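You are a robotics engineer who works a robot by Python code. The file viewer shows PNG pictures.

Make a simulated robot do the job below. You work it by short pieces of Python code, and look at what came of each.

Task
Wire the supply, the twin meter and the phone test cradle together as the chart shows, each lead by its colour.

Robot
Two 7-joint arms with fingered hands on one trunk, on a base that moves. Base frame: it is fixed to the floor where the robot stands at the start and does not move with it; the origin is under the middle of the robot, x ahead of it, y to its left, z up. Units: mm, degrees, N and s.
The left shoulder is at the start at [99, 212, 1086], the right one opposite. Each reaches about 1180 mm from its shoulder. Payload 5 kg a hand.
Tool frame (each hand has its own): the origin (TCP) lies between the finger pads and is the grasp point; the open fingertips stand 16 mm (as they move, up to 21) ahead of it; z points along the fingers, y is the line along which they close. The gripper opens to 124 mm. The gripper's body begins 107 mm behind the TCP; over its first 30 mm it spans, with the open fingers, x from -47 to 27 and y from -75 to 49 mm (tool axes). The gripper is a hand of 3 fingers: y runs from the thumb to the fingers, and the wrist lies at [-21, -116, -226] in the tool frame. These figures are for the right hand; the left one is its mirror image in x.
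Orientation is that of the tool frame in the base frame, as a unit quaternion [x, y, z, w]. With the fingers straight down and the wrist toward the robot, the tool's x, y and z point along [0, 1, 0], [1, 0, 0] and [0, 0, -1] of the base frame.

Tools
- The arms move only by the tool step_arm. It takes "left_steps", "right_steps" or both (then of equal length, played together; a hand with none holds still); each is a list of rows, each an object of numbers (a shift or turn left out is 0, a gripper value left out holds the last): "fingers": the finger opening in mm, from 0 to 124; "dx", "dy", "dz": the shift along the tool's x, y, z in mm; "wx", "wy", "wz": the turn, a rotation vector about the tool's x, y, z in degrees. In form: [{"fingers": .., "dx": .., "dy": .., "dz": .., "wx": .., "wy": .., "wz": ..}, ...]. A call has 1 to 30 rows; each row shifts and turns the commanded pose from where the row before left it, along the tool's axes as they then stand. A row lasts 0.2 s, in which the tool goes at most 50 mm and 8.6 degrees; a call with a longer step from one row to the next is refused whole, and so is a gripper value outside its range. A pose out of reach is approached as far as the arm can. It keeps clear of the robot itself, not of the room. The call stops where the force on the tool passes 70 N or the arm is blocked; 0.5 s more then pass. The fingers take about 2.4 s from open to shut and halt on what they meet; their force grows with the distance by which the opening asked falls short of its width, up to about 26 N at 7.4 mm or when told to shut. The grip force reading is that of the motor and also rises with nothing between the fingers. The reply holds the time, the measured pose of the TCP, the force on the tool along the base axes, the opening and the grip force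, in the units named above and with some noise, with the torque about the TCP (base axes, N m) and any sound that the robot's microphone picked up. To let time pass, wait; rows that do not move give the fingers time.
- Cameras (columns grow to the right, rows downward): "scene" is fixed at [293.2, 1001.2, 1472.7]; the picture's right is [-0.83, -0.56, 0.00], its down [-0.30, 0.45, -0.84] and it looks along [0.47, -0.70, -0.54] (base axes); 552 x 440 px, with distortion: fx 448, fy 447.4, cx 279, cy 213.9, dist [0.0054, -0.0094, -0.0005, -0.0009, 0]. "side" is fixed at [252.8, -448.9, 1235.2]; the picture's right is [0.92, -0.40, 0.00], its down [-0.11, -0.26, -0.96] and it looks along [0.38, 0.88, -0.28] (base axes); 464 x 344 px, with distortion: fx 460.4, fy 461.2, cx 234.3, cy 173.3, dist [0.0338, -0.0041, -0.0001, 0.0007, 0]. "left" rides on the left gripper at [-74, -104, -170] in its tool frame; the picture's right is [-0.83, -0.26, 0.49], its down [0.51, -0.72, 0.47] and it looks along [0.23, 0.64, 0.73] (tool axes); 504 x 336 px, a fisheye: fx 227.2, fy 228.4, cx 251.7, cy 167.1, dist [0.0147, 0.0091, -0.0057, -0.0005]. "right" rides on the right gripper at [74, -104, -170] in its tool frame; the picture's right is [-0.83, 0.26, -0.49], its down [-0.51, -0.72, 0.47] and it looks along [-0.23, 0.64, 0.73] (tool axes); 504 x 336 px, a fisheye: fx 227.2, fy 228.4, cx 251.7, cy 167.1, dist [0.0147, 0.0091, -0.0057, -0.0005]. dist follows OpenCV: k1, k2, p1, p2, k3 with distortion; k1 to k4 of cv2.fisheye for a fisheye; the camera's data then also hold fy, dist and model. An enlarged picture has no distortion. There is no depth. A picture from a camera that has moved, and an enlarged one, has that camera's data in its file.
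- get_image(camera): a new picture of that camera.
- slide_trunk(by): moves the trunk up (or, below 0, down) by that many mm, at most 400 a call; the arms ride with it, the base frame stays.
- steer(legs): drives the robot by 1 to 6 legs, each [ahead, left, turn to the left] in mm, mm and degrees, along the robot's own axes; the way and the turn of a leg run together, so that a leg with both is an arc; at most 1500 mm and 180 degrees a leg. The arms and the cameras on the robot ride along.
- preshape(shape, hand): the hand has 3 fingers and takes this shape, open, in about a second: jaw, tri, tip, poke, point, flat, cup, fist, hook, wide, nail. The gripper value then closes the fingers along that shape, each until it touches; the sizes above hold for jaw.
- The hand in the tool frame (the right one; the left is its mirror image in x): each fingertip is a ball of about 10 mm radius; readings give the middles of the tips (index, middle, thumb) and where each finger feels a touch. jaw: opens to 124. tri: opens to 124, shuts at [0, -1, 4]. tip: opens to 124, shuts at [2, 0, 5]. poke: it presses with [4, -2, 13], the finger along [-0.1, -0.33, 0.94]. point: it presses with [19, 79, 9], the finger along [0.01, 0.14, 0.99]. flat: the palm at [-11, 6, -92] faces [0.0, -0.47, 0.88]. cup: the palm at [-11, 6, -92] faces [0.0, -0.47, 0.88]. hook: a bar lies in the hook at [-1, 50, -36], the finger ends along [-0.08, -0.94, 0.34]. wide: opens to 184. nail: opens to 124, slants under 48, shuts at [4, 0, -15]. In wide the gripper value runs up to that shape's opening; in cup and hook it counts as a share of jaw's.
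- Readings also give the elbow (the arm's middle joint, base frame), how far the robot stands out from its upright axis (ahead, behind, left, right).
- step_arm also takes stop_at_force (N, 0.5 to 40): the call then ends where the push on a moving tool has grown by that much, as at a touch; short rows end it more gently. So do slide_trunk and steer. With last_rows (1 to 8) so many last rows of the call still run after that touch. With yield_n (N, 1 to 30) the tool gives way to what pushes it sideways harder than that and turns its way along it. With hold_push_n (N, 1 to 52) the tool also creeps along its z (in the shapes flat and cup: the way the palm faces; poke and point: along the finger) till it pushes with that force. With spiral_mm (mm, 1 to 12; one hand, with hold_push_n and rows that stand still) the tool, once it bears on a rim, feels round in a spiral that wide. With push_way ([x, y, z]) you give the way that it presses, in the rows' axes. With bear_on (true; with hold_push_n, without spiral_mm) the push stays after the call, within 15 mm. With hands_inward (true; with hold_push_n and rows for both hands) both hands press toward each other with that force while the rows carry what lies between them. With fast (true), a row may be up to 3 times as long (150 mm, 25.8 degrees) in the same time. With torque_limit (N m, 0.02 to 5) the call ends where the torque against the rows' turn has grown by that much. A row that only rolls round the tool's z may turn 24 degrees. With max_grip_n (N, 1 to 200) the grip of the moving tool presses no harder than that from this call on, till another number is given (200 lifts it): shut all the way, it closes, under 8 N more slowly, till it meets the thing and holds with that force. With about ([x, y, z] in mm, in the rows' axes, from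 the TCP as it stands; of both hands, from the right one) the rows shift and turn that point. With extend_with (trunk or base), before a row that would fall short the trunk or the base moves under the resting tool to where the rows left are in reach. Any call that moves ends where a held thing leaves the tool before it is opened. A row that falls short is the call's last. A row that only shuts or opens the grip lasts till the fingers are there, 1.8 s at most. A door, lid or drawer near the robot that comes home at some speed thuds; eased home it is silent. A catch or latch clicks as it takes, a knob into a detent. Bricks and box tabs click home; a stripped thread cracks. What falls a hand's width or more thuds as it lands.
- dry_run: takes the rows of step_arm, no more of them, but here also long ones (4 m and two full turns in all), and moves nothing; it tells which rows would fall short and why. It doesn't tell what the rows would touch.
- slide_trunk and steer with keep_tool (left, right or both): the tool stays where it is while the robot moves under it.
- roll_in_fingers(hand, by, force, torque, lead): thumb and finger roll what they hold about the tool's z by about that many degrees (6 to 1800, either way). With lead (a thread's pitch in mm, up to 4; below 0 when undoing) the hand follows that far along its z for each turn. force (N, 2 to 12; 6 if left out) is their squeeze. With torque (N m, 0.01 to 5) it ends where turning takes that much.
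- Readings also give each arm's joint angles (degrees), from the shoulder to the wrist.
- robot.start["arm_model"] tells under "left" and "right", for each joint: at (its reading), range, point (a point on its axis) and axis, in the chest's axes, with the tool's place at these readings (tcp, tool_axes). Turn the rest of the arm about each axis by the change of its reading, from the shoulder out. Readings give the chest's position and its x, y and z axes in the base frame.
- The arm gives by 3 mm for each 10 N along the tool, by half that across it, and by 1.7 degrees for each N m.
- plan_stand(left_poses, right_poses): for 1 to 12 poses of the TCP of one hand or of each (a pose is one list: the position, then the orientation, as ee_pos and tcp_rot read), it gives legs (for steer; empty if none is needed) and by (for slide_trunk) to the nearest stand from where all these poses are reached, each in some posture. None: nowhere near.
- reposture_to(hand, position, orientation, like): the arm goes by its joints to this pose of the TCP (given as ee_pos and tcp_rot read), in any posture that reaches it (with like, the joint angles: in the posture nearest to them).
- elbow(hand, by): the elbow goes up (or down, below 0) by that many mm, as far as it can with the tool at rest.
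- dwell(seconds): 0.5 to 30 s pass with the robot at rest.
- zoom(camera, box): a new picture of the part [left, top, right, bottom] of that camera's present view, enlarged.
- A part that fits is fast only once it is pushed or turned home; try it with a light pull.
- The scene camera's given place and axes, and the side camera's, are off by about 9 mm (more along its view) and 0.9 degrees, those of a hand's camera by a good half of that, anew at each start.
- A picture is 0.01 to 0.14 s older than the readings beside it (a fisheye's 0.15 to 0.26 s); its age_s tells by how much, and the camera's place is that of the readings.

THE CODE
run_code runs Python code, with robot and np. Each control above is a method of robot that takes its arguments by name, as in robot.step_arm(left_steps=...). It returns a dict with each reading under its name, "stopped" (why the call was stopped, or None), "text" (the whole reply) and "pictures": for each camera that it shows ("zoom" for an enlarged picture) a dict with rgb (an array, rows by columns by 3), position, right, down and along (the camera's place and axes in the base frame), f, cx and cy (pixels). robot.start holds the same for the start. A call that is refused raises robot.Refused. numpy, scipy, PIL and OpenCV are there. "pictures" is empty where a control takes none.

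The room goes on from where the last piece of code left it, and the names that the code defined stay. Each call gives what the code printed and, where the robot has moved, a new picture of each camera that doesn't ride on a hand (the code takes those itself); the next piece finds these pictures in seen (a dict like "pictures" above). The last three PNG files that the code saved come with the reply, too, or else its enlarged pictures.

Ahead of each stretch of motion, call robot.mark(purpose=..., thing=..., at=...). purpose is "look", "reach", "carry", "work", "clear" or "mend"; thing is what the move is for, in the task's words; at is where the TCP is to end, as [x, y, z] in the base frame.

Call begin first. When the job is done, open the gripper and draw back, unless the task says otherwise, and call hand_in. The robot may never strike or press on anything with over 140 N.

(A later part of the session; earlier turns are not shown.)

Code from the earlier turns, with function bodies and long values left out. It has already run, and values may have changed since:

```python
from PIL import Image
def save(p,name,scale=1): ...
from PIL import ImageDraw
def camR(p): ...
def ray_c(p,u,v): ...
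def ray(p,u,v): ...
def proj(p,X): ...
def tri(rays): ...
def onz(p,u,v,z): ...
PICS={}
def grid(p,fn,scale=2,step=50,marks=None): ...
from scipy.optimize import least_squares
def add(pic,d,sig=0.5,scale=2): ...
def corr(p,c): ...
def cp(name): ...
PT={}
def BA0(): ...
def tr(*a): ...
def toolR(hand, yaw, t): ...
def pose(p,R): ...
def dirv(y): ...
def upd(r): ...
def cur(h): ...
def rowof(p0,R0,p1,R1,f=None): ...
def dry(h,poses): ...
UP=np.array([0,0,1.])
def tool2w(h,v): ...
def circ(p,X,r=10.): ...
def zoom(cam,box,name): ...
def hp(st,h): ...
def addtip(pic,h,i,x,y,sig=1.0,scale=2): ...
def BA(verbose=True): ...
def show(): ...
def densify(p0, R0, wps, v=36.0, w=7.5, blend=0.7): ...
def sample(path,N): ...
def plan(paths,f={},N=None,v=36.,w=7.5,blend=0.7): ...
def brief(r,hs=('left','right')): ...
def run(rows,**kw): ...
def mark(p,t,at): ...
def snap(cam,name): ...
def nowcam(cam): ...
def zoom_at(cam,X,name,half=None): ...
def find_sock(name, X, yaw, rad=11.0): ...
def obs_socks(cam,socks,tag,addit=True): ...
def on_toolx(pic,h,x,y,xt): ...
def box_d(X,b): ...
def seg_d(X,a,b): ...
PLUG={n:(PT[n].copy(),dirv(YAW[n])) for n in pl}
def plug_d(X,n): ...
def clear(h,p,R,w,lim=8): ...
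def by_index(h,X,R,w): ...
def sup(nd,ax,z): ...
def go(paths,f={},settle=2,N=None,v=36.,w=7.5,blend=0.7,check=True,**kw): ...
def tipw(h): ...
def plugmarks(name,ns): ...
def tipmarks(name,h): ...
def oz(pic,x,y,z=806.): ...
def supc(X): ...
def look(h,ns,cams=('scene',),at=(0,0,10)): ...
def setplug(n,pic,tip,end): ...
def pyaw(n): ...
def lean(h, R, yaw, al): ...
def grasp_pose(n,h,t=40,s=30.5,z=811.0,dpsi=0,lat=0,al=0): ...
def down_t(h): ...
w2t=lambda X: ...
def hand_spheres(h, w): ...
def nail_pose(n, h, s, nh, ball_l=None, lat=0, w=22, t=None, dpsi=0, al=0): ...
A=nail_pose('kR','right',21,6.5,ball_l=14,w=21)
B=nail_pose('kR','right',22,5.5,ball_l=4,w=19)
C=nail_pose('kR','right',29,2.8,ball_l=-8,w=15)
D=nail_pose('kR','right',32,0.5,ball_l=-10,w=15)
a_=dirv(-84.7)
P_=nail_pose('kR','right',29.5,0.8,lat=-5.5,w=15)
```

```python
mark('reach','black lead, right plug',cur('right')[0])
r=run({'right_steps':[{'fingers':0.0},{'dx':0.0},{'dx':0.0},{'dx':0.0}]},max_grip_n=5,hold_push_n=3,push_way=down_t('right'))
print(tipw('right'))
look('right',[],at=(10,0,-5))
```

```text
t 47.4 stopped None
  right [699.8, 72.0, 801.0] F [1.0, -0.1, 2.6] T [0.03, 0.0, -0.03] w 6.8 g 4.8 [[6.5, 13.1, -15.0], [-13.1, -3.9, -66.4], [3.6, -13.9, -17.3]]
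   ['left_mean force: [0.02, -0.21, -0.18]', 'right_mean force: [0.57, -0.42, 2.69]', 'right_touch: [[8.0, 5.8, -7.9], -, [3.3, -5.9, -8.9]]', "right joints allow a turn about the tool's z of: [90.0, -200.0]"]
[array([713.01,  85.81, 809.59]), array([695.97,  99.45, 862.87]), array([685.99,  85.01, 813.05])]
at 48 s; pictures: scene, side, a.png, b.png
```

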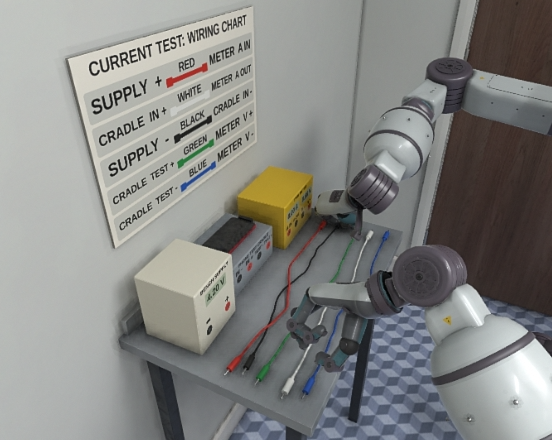

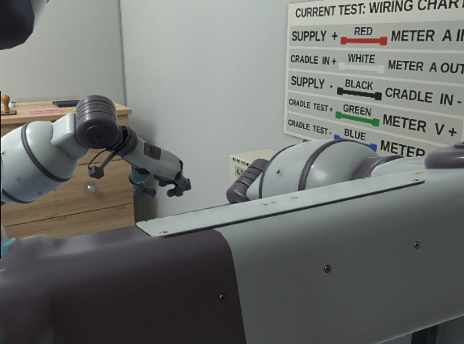

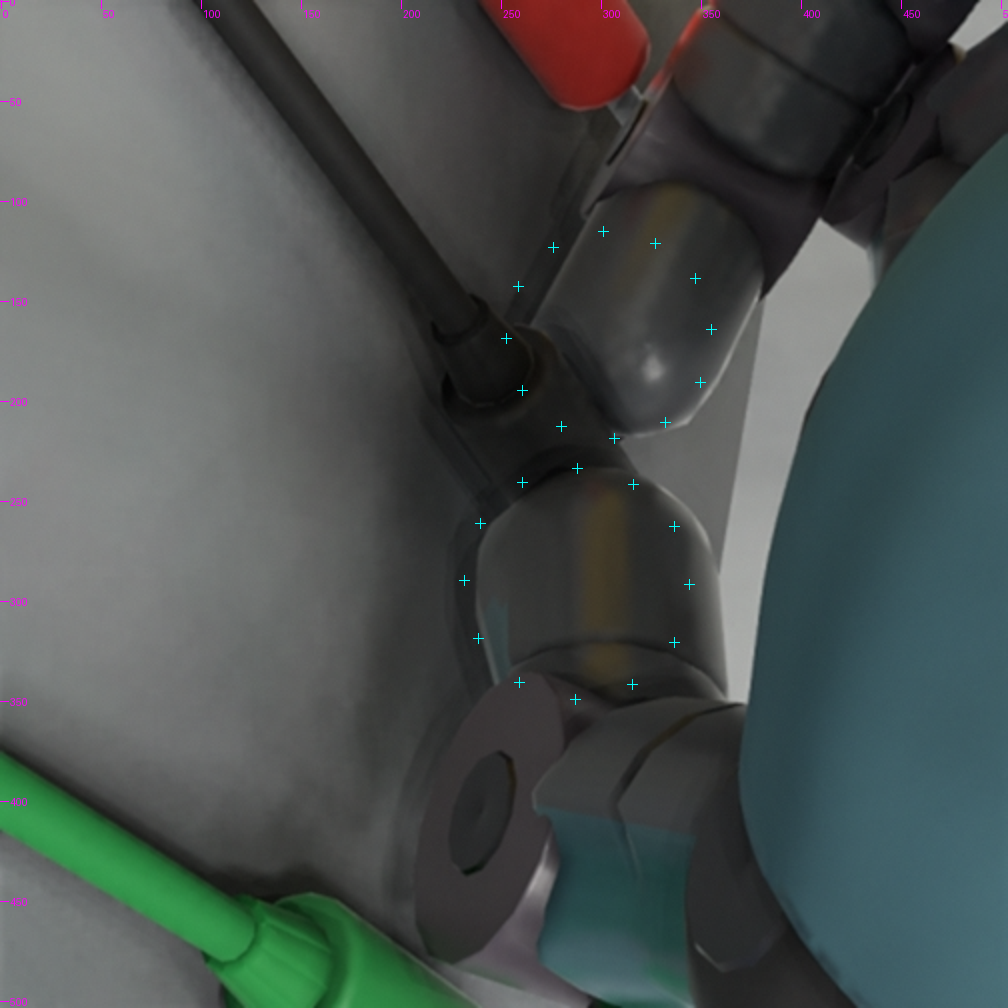

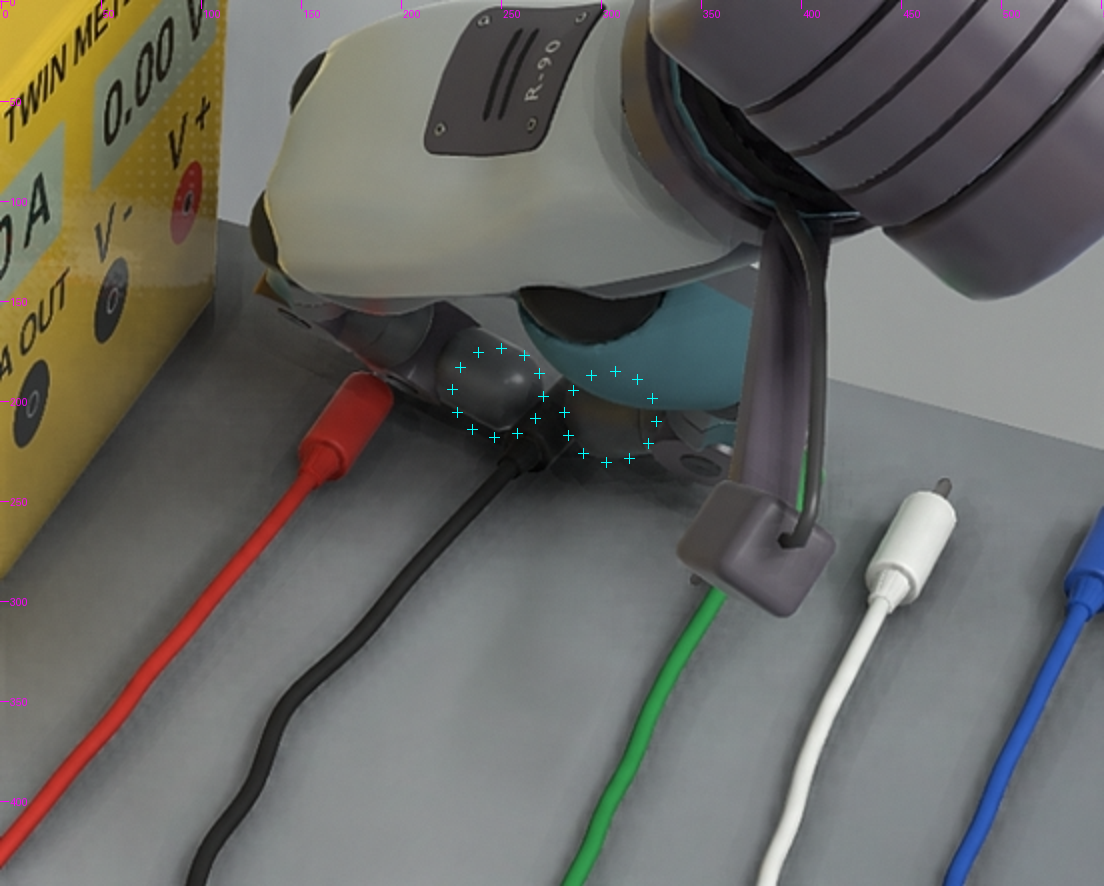

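```python
p,R=cur('right');p1=p+UP*30
mark('carry','black lead, right plug',p1)
r=go({'right':[(p1,R,8)]},blend=0.4)
look('right',[],at=(10,0,-5))
```

```text
t 48.9 stopped stopped in row 5 (right hand): the held thing left the tool; the commanded pose is now the measured one
  right [700.7, 71.4, 816.2] F [0.7, -0.3, 0.0] T [-0.02, 0.01, -0.02] w 0.0 g 3.4 [[6.5, 9.0, -14.9], [-13.5, -4.1, -56.5], [3.1, -10.1, -15.6]]
   ["right joints allow a turn about the tool's z of: [90.0, -200.0]", 'stopped in row 5 (right hand): the held thing left the tool; the commanded pose is now the measured one']
at 49 s; pictures: scene, side, a.png, b.png
```

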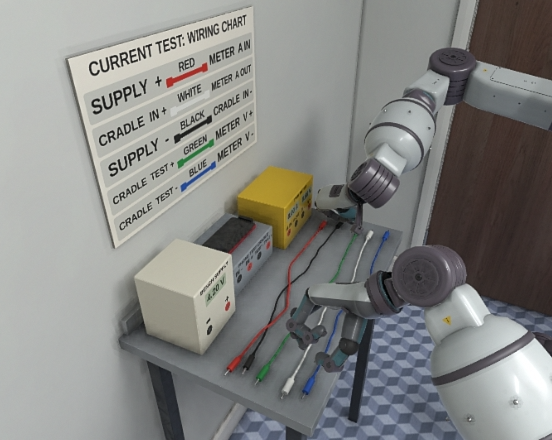

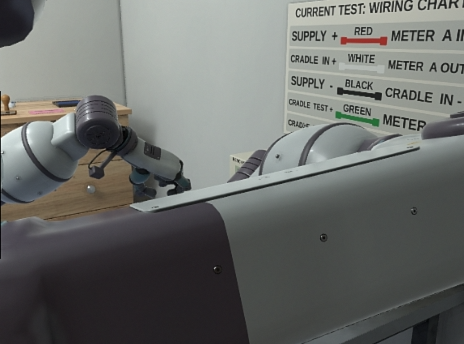

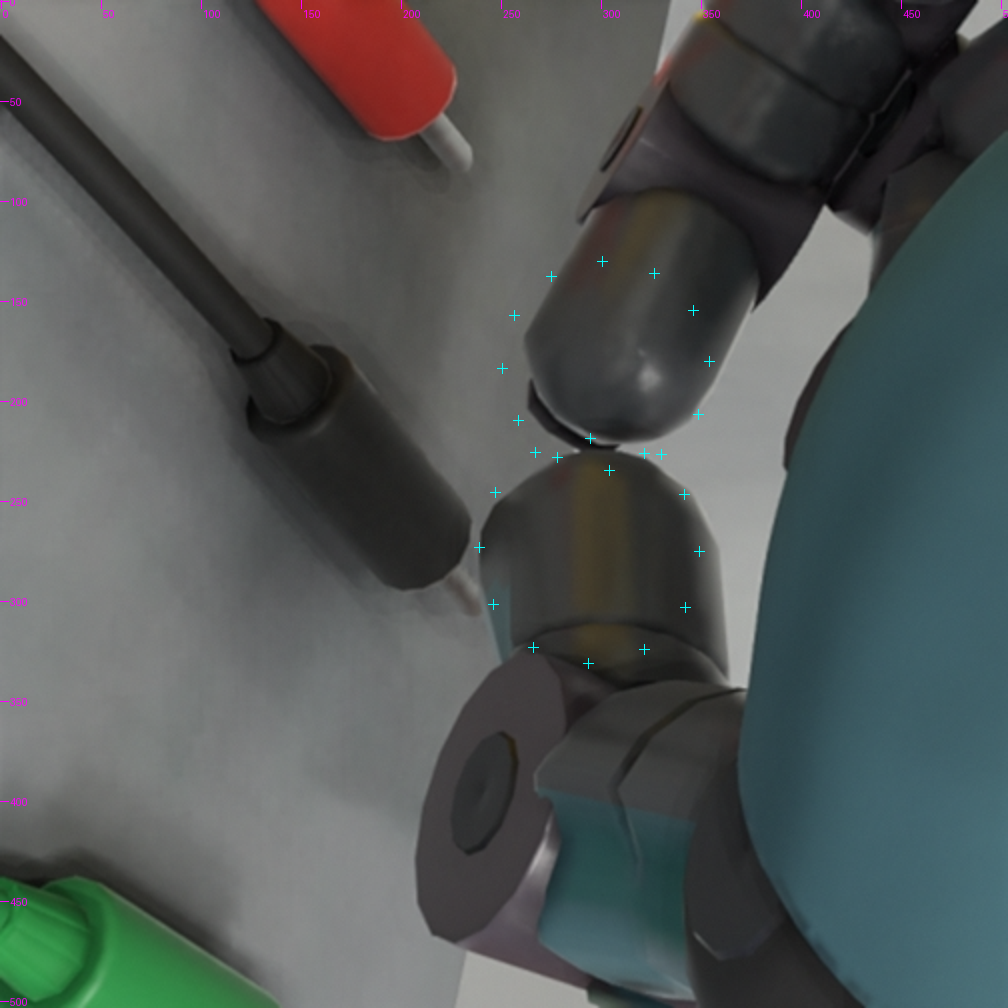

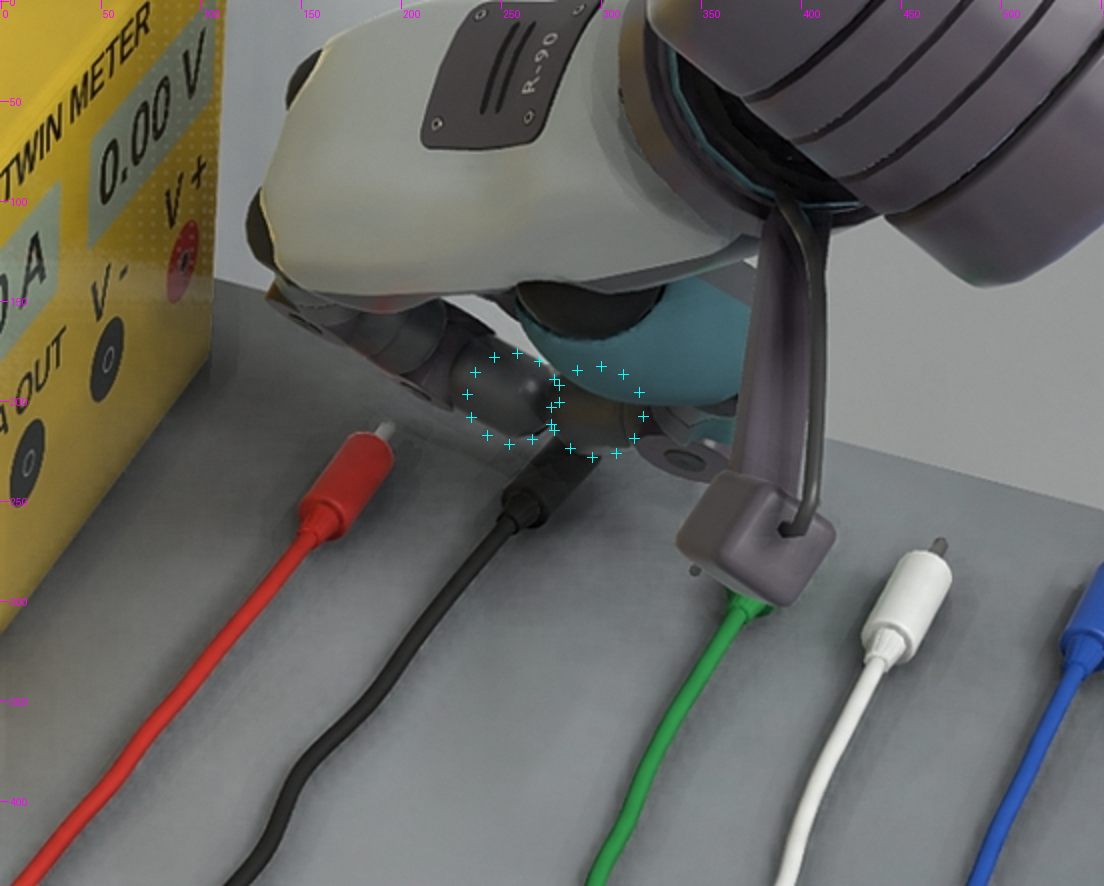

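```python
ER=[oz('r_pr',862,283,799.5),oz('r_pr',630,975,799.5),oz('r_v2p',1007,449,799.5),oz('r_v2p',375,1007,799.5),oz('s_pr',160,172,799.5),oz('s_pr',1030,400,799.5)]
EL=[oz('l_v2p',0,496,799.5),oz('l_v2p',655,1007,799.5),oz('l_pl',0,170,799.5),oz('l_pl',437,1007,799.5),oz('d_pl',0,338,799.5),oz('d_pl',900,154,799.5)]
for E in (ER,EL):
    E=np.array(E);k=np.polyfit(E[:,0],E[:,1],1);print(E[:,:2].tolist(),np.degrees(np.arctan(k[0])),E[:,1]-np.polyval(k,E[:,0]),np.polyval(k,[550,650,750]))
print(oz('s_pl1',0,465,800),oz('s_pl1',900,884,800))
setplug('kR','r_t',(480,612),(256,340));setplug('rR','s_t',(390,423),(309,538));print(oz('s_t',508,523),oz('r_t',470,166))
```

```text
[[729.8364711146238, 33.451577317481494], [555.8767039505233, 12.863089027223268], [787.626705363013, 40.00374130884049], [651.1074203769266, 23.182176879707896], [789.2806092493445, 40.8571926263902], [582.7126770435711, 15.126345660214724]] 6.892573552868566 [ 0.18  0.62 -0.26 -0.57  0.4  -0.36] [11.53 23.62 35.71]
[[725.3393804140987, 646.0176349768412], [594.9618183736454, 629.7100374306494], [743.465116112868, 649.7173420319266], [499.05105997244397, 617.7354337138506], [509.38819900852184, 618.8606023196606], [735.0639670642507, 645.6312976592918]] 7.138285152069736 [ 0.03  0.06  1.46  0.09 -0.08 -1.57] [624.02 636.55 649.07]
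[701.3  643.15 800.  ] [549.76 624.72 800.  ]
kR [694.41  64.92 806.  ] len 47.3 yaw -88.5
rR [740.2  83.7 806. ] len 49.8 yaw -82.0
[699.88 103.81 806.  ] [731.05  92.16 806.  ]
at 49 s; pictures: none, as the robot has not moved
```

```python
def hand_spheres(h,w):
    k=w-20
    S={'ib':(1.8,w/2+9.7,5,10),'nail':(1.8,w/2+15,12,4),'dip':(2.5,29.5+k*.42,-11.5,11.5),'pip':(5,40+k*.2,-38.5,12.5),'mcp':(10,40,-99,13),'mpip':(-13.5,40.5,-36,12.5),'mmcp':(-15,40,-99,13),'palm':(-24,28,-102,14),'mdip':(-13.5,4,-38,11.5),
       'tb':(0,-w/2-11.3,4,11),'tnail':(0,-w/2-16.5,12,4),'tip':(0,-32.5-k*.4,-21,13),'tmp':(0,-46-k*.15,-52,16),'body':(-20,-30,-135,30),'cam':(74,-104,-170,28),'wrist':(-21,-116,-226,60)}
    m=1 if h=='right' else -1
    return {n:(np.array([v[0]*m,v[1],v[2]]),v[3]) for n,v in S.items()}
PIN={'left':np.array([-0.9,-0.8,4.5]),'right':np.array([0.9,-0.8,4.5])}
a_=dirv(-90);PLUG['kR']=(np.array([699.9,103.8,806])+a_*49.6,a_)
TILT=30
p0,R0_=grasp_pose('kR','right',TILT,49,845,0,-3)
mark('reach','black lead, right plug',p0)
r=go({'right':[(p0,R0_)]},settle=0,v=15)
r=upd(robot.preshape(shape='tip',hand='right'))
p1,R1=grasp_pose('kR','right',TILT,49.5,828)
rows={'right_steps':[{'fingers':6.0}]+[{'dx':0.0}]*2+plan({'right':[(p1,R1)]},N=4)['right_steps']+[{'dx':0.0}]*3}
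r=run(rows,max_grip_n=200);print(cur('right')[0]-p1)
look('right',['kR','rR'],at=(5,0,15))
```

```text
t 50.3 stopped None
  right [697.3, 105.3, 850.7] F [0.1, 0.3, 0.3] T [-0.02, -0.02, 0.02] w 0.0 g 5.0 [[6.2, 6.8, -15.1], [-12.9, -4.2, -69.0], [2.9, -7.7, -16.8]]
   ["right joints allow a turn about the tool's z of: [90.0, -200.0]"]
t 55.2 stopped None
  right [701.2, 105.1, 831.3] F [0.1, 0.0, 0.4] T [-0.02, 0.01, -0.02] w 6.4 g 0.2 [[2.8, 12.9, 5.4], [-12.8, -4.3, -56.8], [0.2, -13.5, 4.2]]
   ['left_mean force: [-0.02, 0.27, -0.08]', 'right_mean force: [0.08, 0.23, -0.15]', "right joints allow a turn about the tool's z of: [90.0, -210.0]"]
[ 0.5  -0.07 -1.05]
at 55 s; pictures: scene, side, a.png, b.png
```

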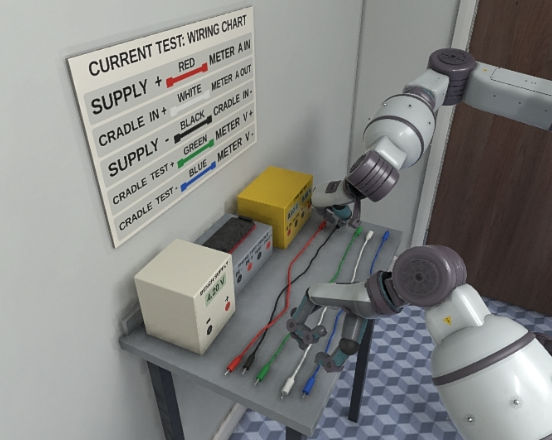

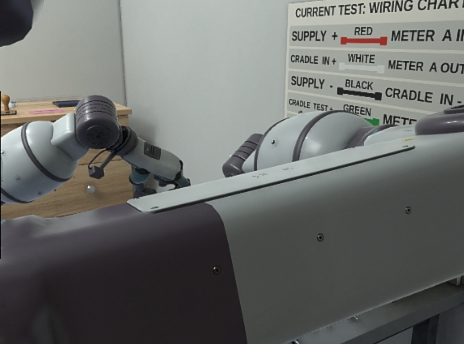

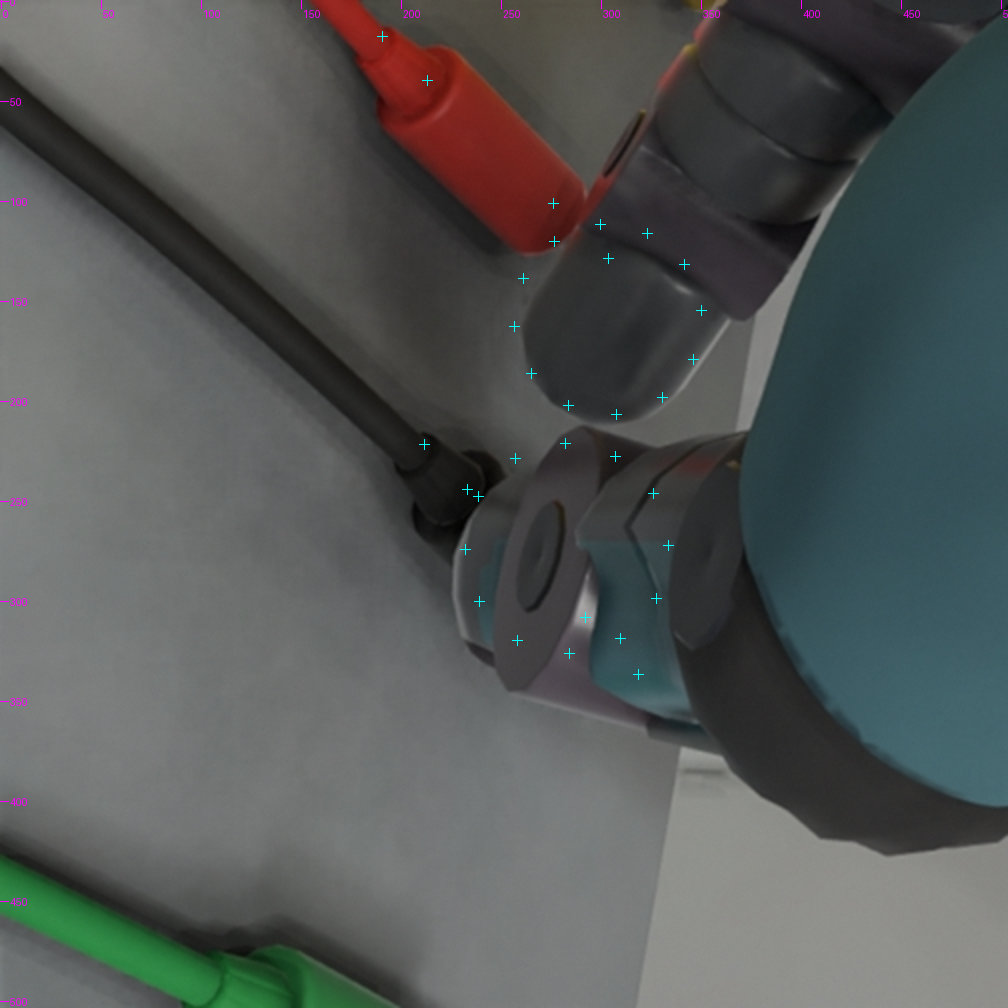

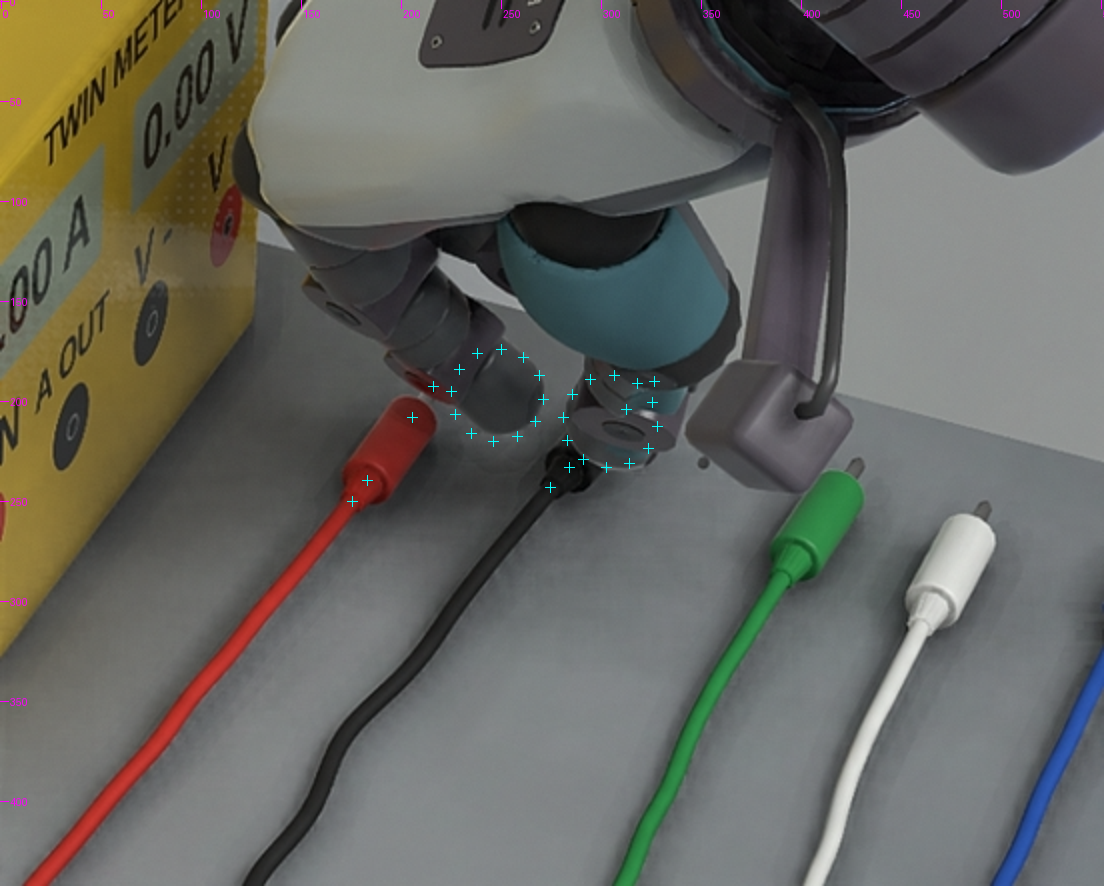

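```python
def edge_y(side,x): return 23.6+(x-650)*0.1209 if side=='R' else 636.4+(x-650)*0.124
def pinch_pose(h,X,yaw,t=None,al=0):
    R=lean(h,toolR(h,yaw,t or TILT),yaw,al);return np.array(X,float)-R@PIN[h],R
zb=811.6
A=pinch_pose('right',[699.6,103.5,zb],-90);B=pinch_pose('right',[699.8,92,zb],-89);xe=704;C=pinch_pose('right',[xe,edge_y('R',xe)+9.5,zb],-85)
mark('work','black lead, right plug',C[0])
r=go({'right':[(A[0],A[1],7),(B[0],B[1],7),(C[0],C[1],10)]},f={'right':{2:2.8}},blend=0.4,stop_at_force=4)
print(cur('right')[0]-C[0])
look('right',[],at=(0,0,10))
```

```text
t 56.8 stopped stopped in row 5 (right hand): the force on the tool changed by as much as was asked; the commanded pose now lies on the row's line, as far along as the tool got
  right [700.1, 100.7, 818.5] F [0.2, 0.1, 3.6] T [-0.02, -0.05, 0.04] w 3.8 g 0.1 [[2.9, 10.7, 5.1], [-12.7, -4.6, -56.1], [0.2, -11.9, 3.8]]
   ['right_touch: [[7.2, 13.6, 17.4], -, -]', "right joints allow a turn about the tool's z of: [100.0, -210.0]", "stopped in row 5 (right hand): the force on the tool changed by as much as was asked; the commanded pose now lies on the row's line, as far along as the tool got"]
[-4.57 59.54  2.55]
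at 57 s; pictures: scene, side, a.png, b.png
```

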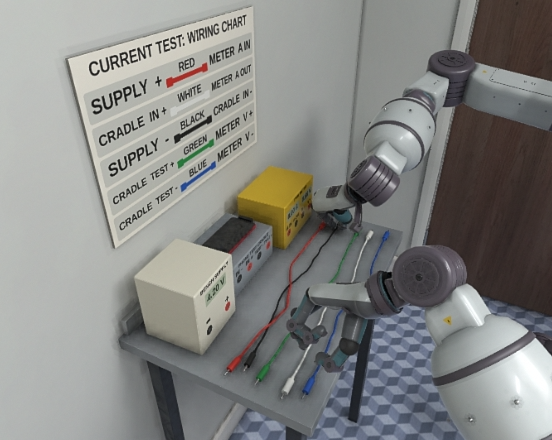

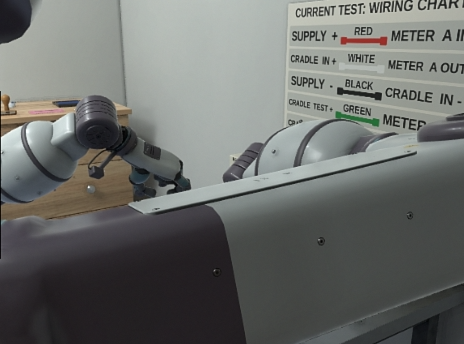

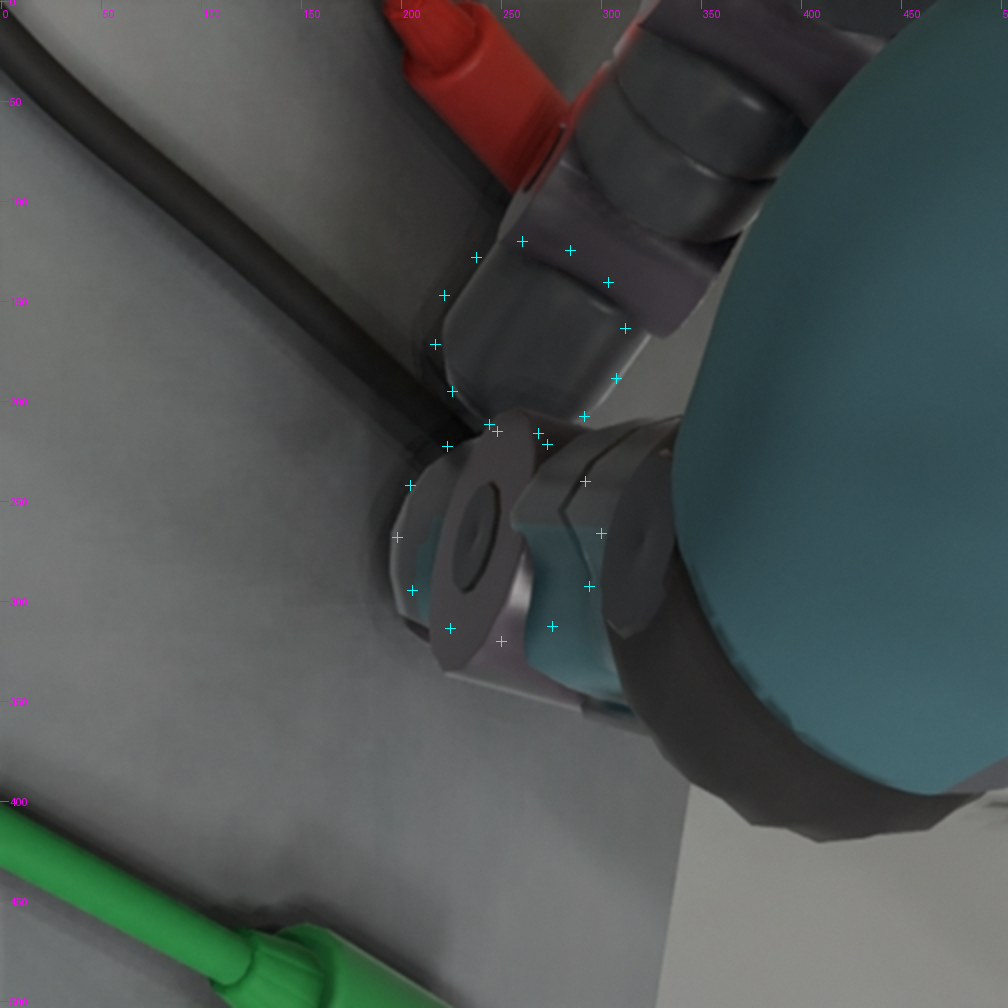

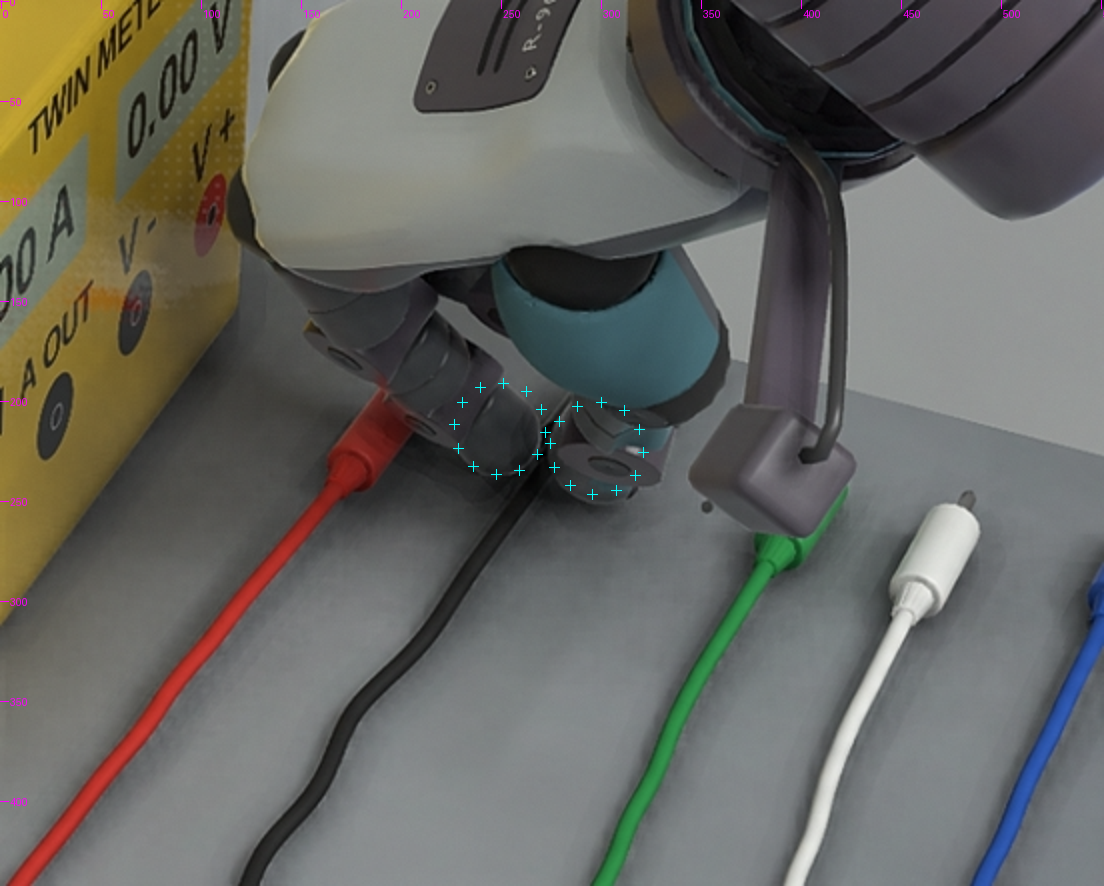

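```python
zb=815.6
B=pinch_pose('right',[699.8,94,zb],-89);C=pinch_pose('right',[xe,edge_y('R',xe)+9.5,zb],-85)
print(cur('right')[0],B[0])
mark('work','black lead, right plug',C[0])
r=go({'right':[(B[0],B[1],6),(C[0],C[1],10)]},blend=0.4,stop_at_force=5)
print(cur('right')[0]-C[0])
look('right',[],at=(0,0,10))
```

```text
[700.1 100.7 818.5] [700.57  95.48 819.95]
t 60.2 stopped None
  right [705.2, 43.6, 818.0] F [-0.4, -0.9, 1.3] T [-0.02, -0.04, 0.01] w 6.3 g 1.2 [[2.9, 10.7, 5.1], [-12.7, -4.6, -56.1], [0.0, -12.8, 3.3]]
   ['left_mean force: [0.18, 0.0, 0.25]', 'right_mean force: [0.13, 0.46, 2.49]', 'right_touch: [[6.9, 13.8, 15.5], -, [-1.5, -5.3, 9.6]]', "right joints allow a turn about the tool's z of: [110.0, -230.0]"]
[ 0.53  2.44 -1.95]
at 60 s; pictures: scene, side, a.png, b.png
```

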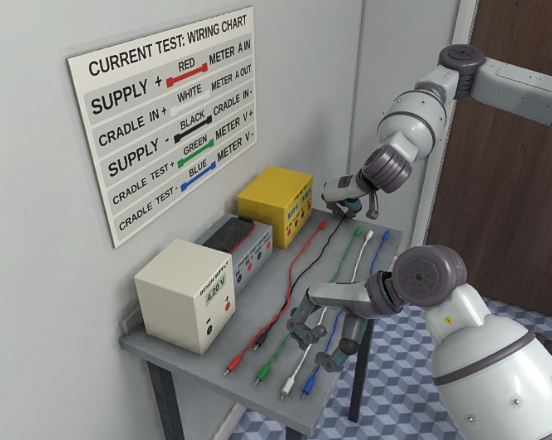

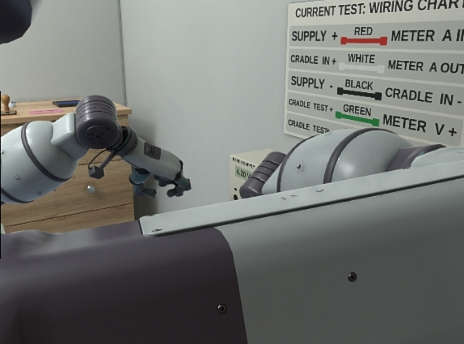

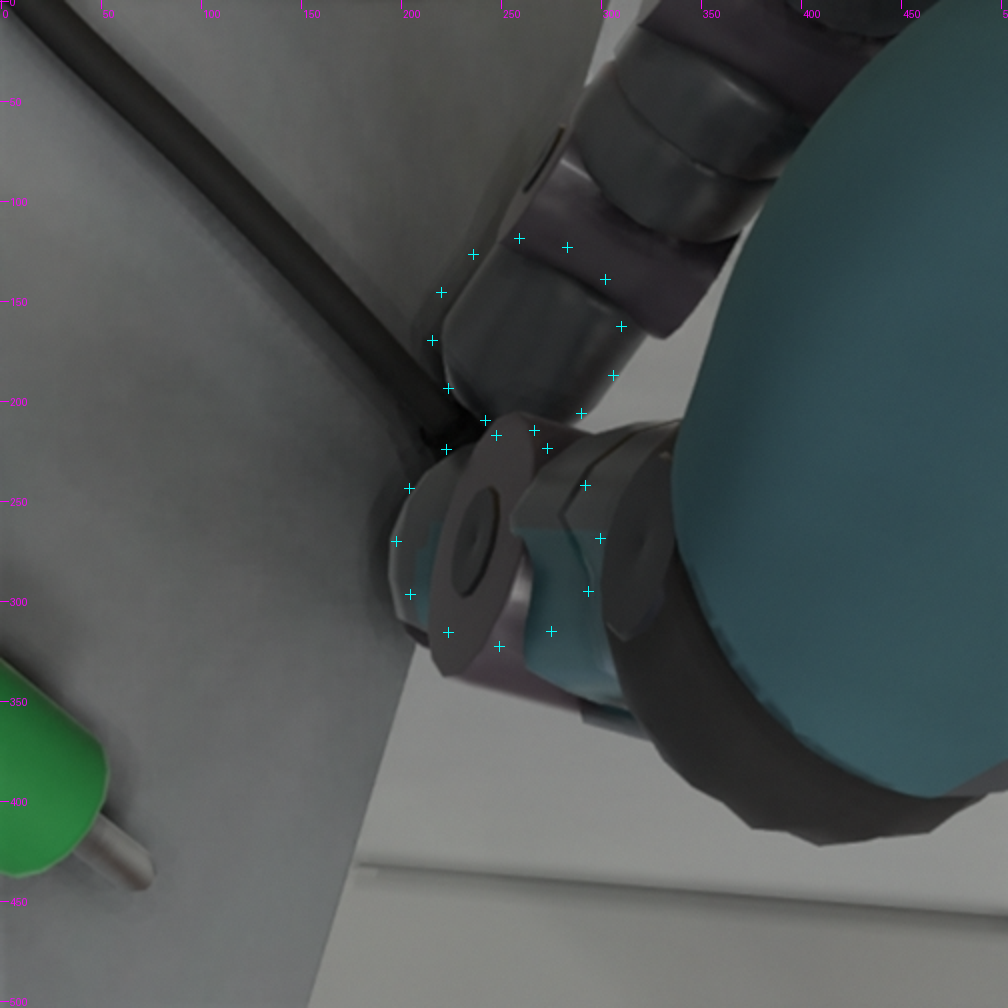

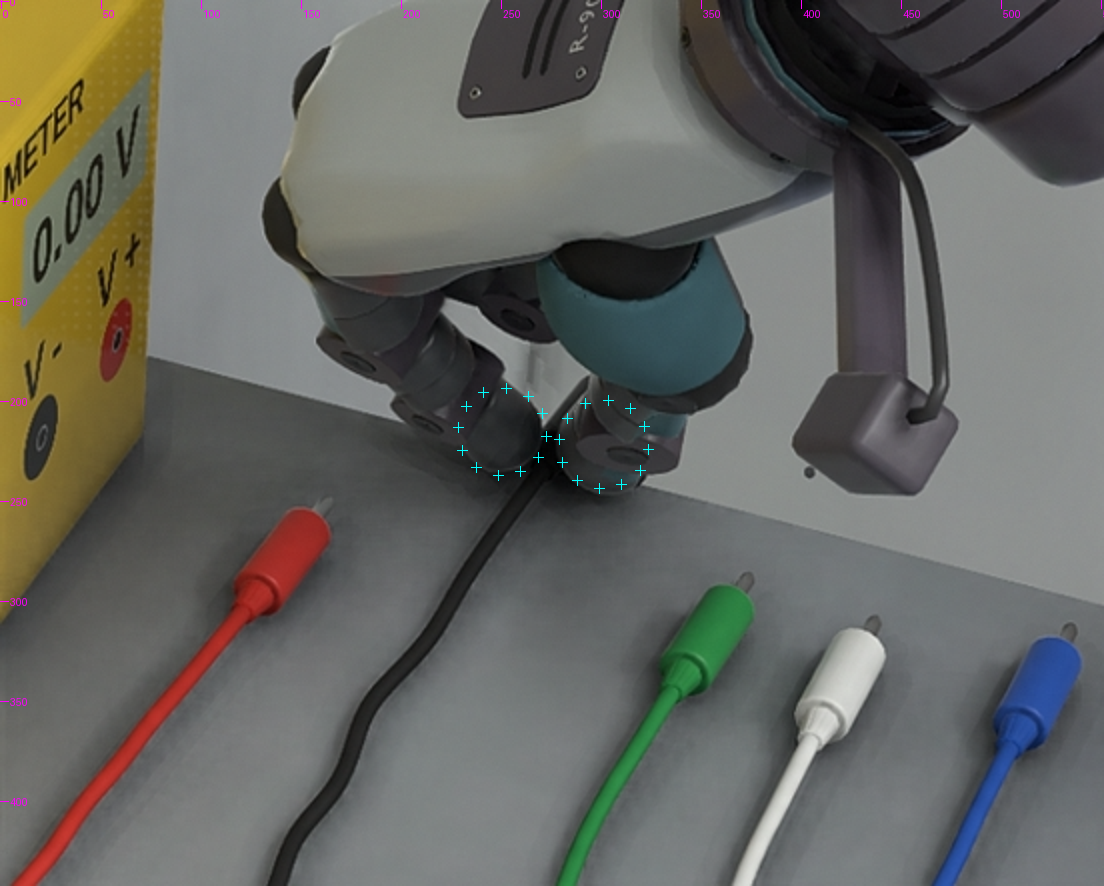

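```python
p,R=cur('right');a_=dirv(-84)
p1=p+a_*4.5+UP*0.5;p2=p1+a_*9+UP*3
mark('reach','black lead, right plug',p2)
rows={'right_steps':plan({'right':[(p1,R)]},N=2,blend=0)['right_steps']+[{'fingers':24.0}]+[rowof(p1,R,(p1+p2)/2,R)]*2+[{'dx':0.0}]*2}
r=run(rows)
look('right',[],at=(0,0,10))
```

```text
t 62.8 stopped None
  right [706.4, 29.6, 822.3] F [0.4, -0.5, 0.4] T [-0.01, -0.01, -0.01] w 20.5 g 0.0 [[2.7, 21.2, 5.2], [-12.5, -4.7, -57.0], [0.1, -22.6, 4.0]]
   ['left_mean force: [0.24, 0.03, 0.21]', 'right_mean force: [0.25, -0.19, 0.3]', "right joints allow a turn about the tool's z of: [110.0, -230.0]"]
at 63 s; pictures: scene, side, a.png, b.png
```

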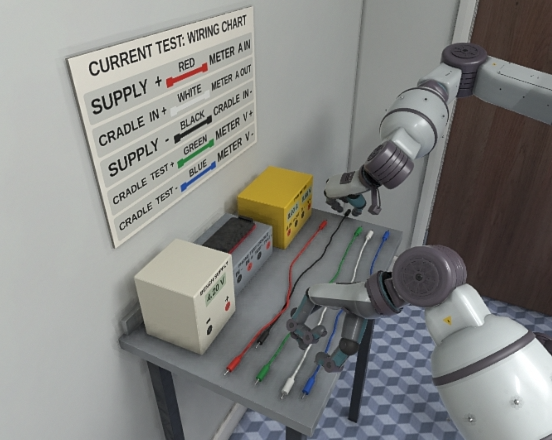

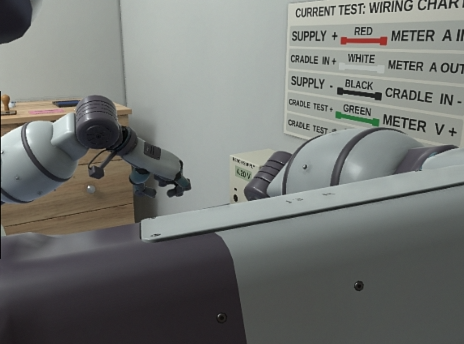

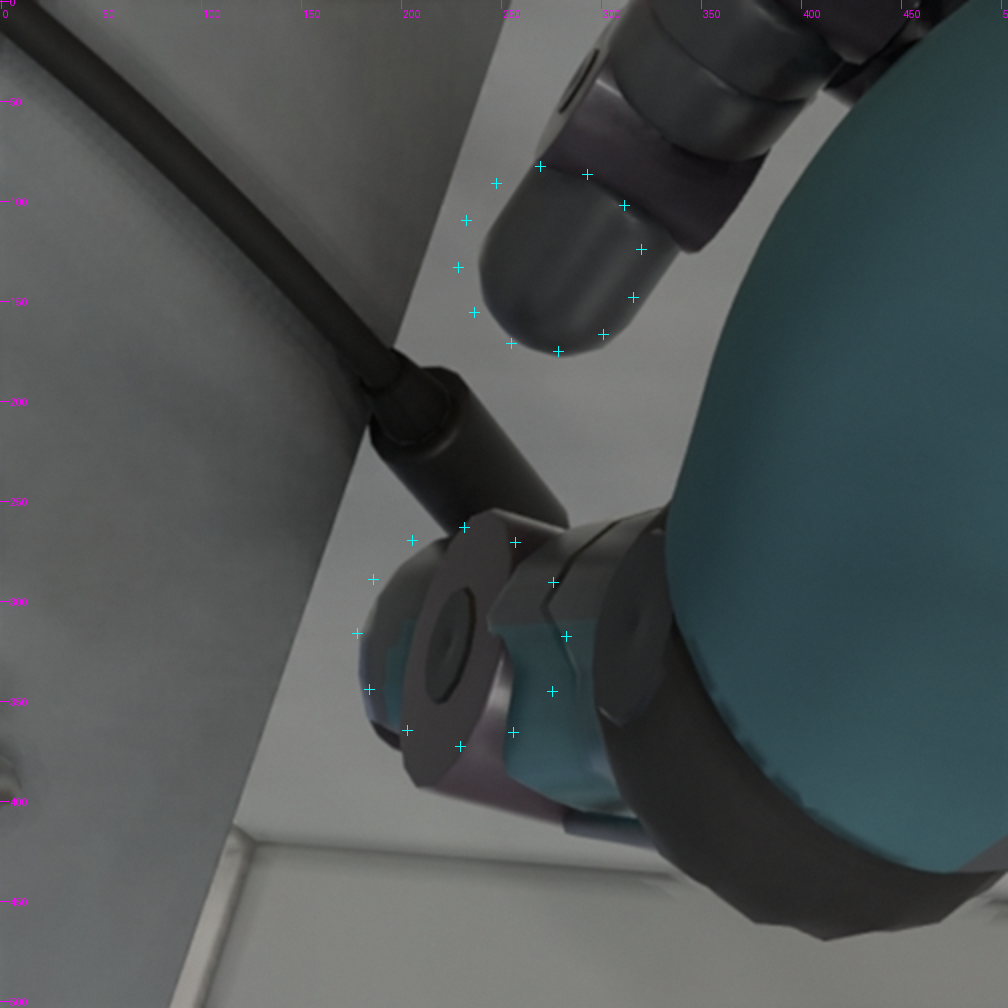

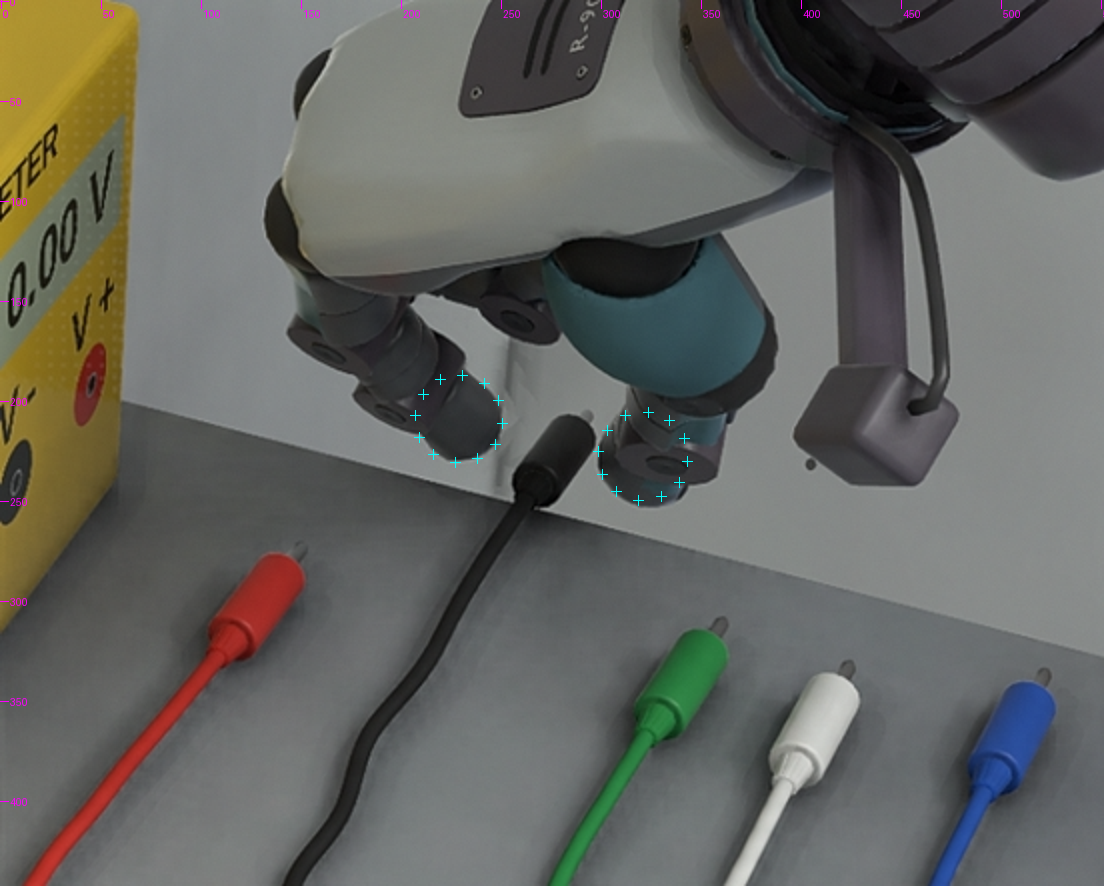

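```python
LP,LB,LS,RB=13.5,41.0,49.7,6.0
def adir(yaw,pit): 
    y,p=np.radians(yaw),np.radians(pit);return np.array([np.cos(y)*np.cos(p),np.sin(y)*np.cos(p),np.sin(p)])
def fitplug(obs,T0,yaw0,pit0=0,cams=None,prior=None,verbose=True):
    # obs: (pic,kind,x,y); kind: a number s (point on the axis) or 'e' (body outline), 'p' (pin outline)
    Rr=[(ray((cams or {}).get(o[0]) or cp(o[0]),o[2]/2-.5,o[3]/2-.5),o[1]) for o in obs]
    def f(x):
        T=x[:3];a=adir(x[3],x[4]);r=[]
        for (o,d),k in Rr:
            if isinstance(k,str):
                n=np.cross(d,a);n/=np.linalg.norm(n);r.append([(abs((o-T)@n)-(RB if k=='e' else 2.0))/0.25])
            else:
                X=T-a*k-o;e1=np.cross(d,UP);e1/=np.linalg.norm(e1);e2=np.cross(d,e1);r.append([X@e1/0.4,X@e2/0.4])
        r.append([(x[3]-yaw0)/25,(x[4]-pit0)/25]);r.append((T-T0)/40)
        if prior is not None: r.append(prior(T,a))
        return np.concatenate(r)
    so=least_squares(f,[*T0,yaw0,pit0]);x=so.x;sd=np.sqrt(np.diag(np.linalg.inv(so.jac.T@so.jac)))
    if verbose: print('tip',x[:3],'yaw %.1f pitch %.1f'%(x[3],x[4]),'sd',sd,'res',so.fun[:-5].round(1))
    return x[:3],adir(x[3],x[4])
def outline(p,T,a):
    u=np.cross(a,UP);u/=np.linalg.norm(u);v=np.cross(a,u);M=[proj(p,T)]
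    for s,r_ in ((LP,RB),(LB,RB),(LS,2.9)):
        M+=[proj(p,T-a*s+r_*(np.cos(t)*u+np.sin(t)*v)) for t in np.linspace(0,2*np.pi,13)[:-1]]
    return M
def dots(p,fn,M,scale=2):
    grid(p,fn,scale);im=Image.open(fn);d=ImageDraw.Draw(im)
    for m in M:
        x,y=(m[0]+.5)*scale,(m[1]+.5)*scale;d.ellipse([x-1.5,y-1.5,x+1.5,y+1.5],fill=(255,255,0))
    im.save(fn)
T,a=fitplug([('s_t',0,589,413),('s_t',LS,524,503),('s_t',LB,535,484),('r_t',LS,381,368),('r_t',LB,416,407),('r_t','e',463,378),('r_t','e',568,525),('r_t','e',375,447),('r_t','e',447,535),('s_t','e',517,472),('s_t','e',556,422),('s_t','e',557,493),('s_t','e',594,442)],np.array([708,-12,800.]),-84,-10)
print(T-a*28,T-a*LS,edge_y('R',706),tipw('right'))
dots(PICS['r_t'],'a.png',outline(cp('r_t'),T,a));dots(PICS['s_t'],'b.png',outline(cp('s_t'),T,a))
```

```text
tip [712.4   -7.66 802.75] yaw -81.6 pitch -6.6 sd [0.4  0.74 0.54 0.44 0.56] res [-0.1  0.2 -0.1 -3.1  0.5 -1.  -1.4  1.4  0.1  1.3  0.5 -1.6 -2.4 -1.8 -4.6 -4.8 -3.  -4. ]
[708.32  19.85 805.98] [705.16  41.17 808.49] 30.3704 [array([727.52,  31.29, 816.38]), array([700.24,  46.88, 877.89]), array([684.07,  25.59, 818.86])]
at 63 s; pictures: a.png, b.png
```

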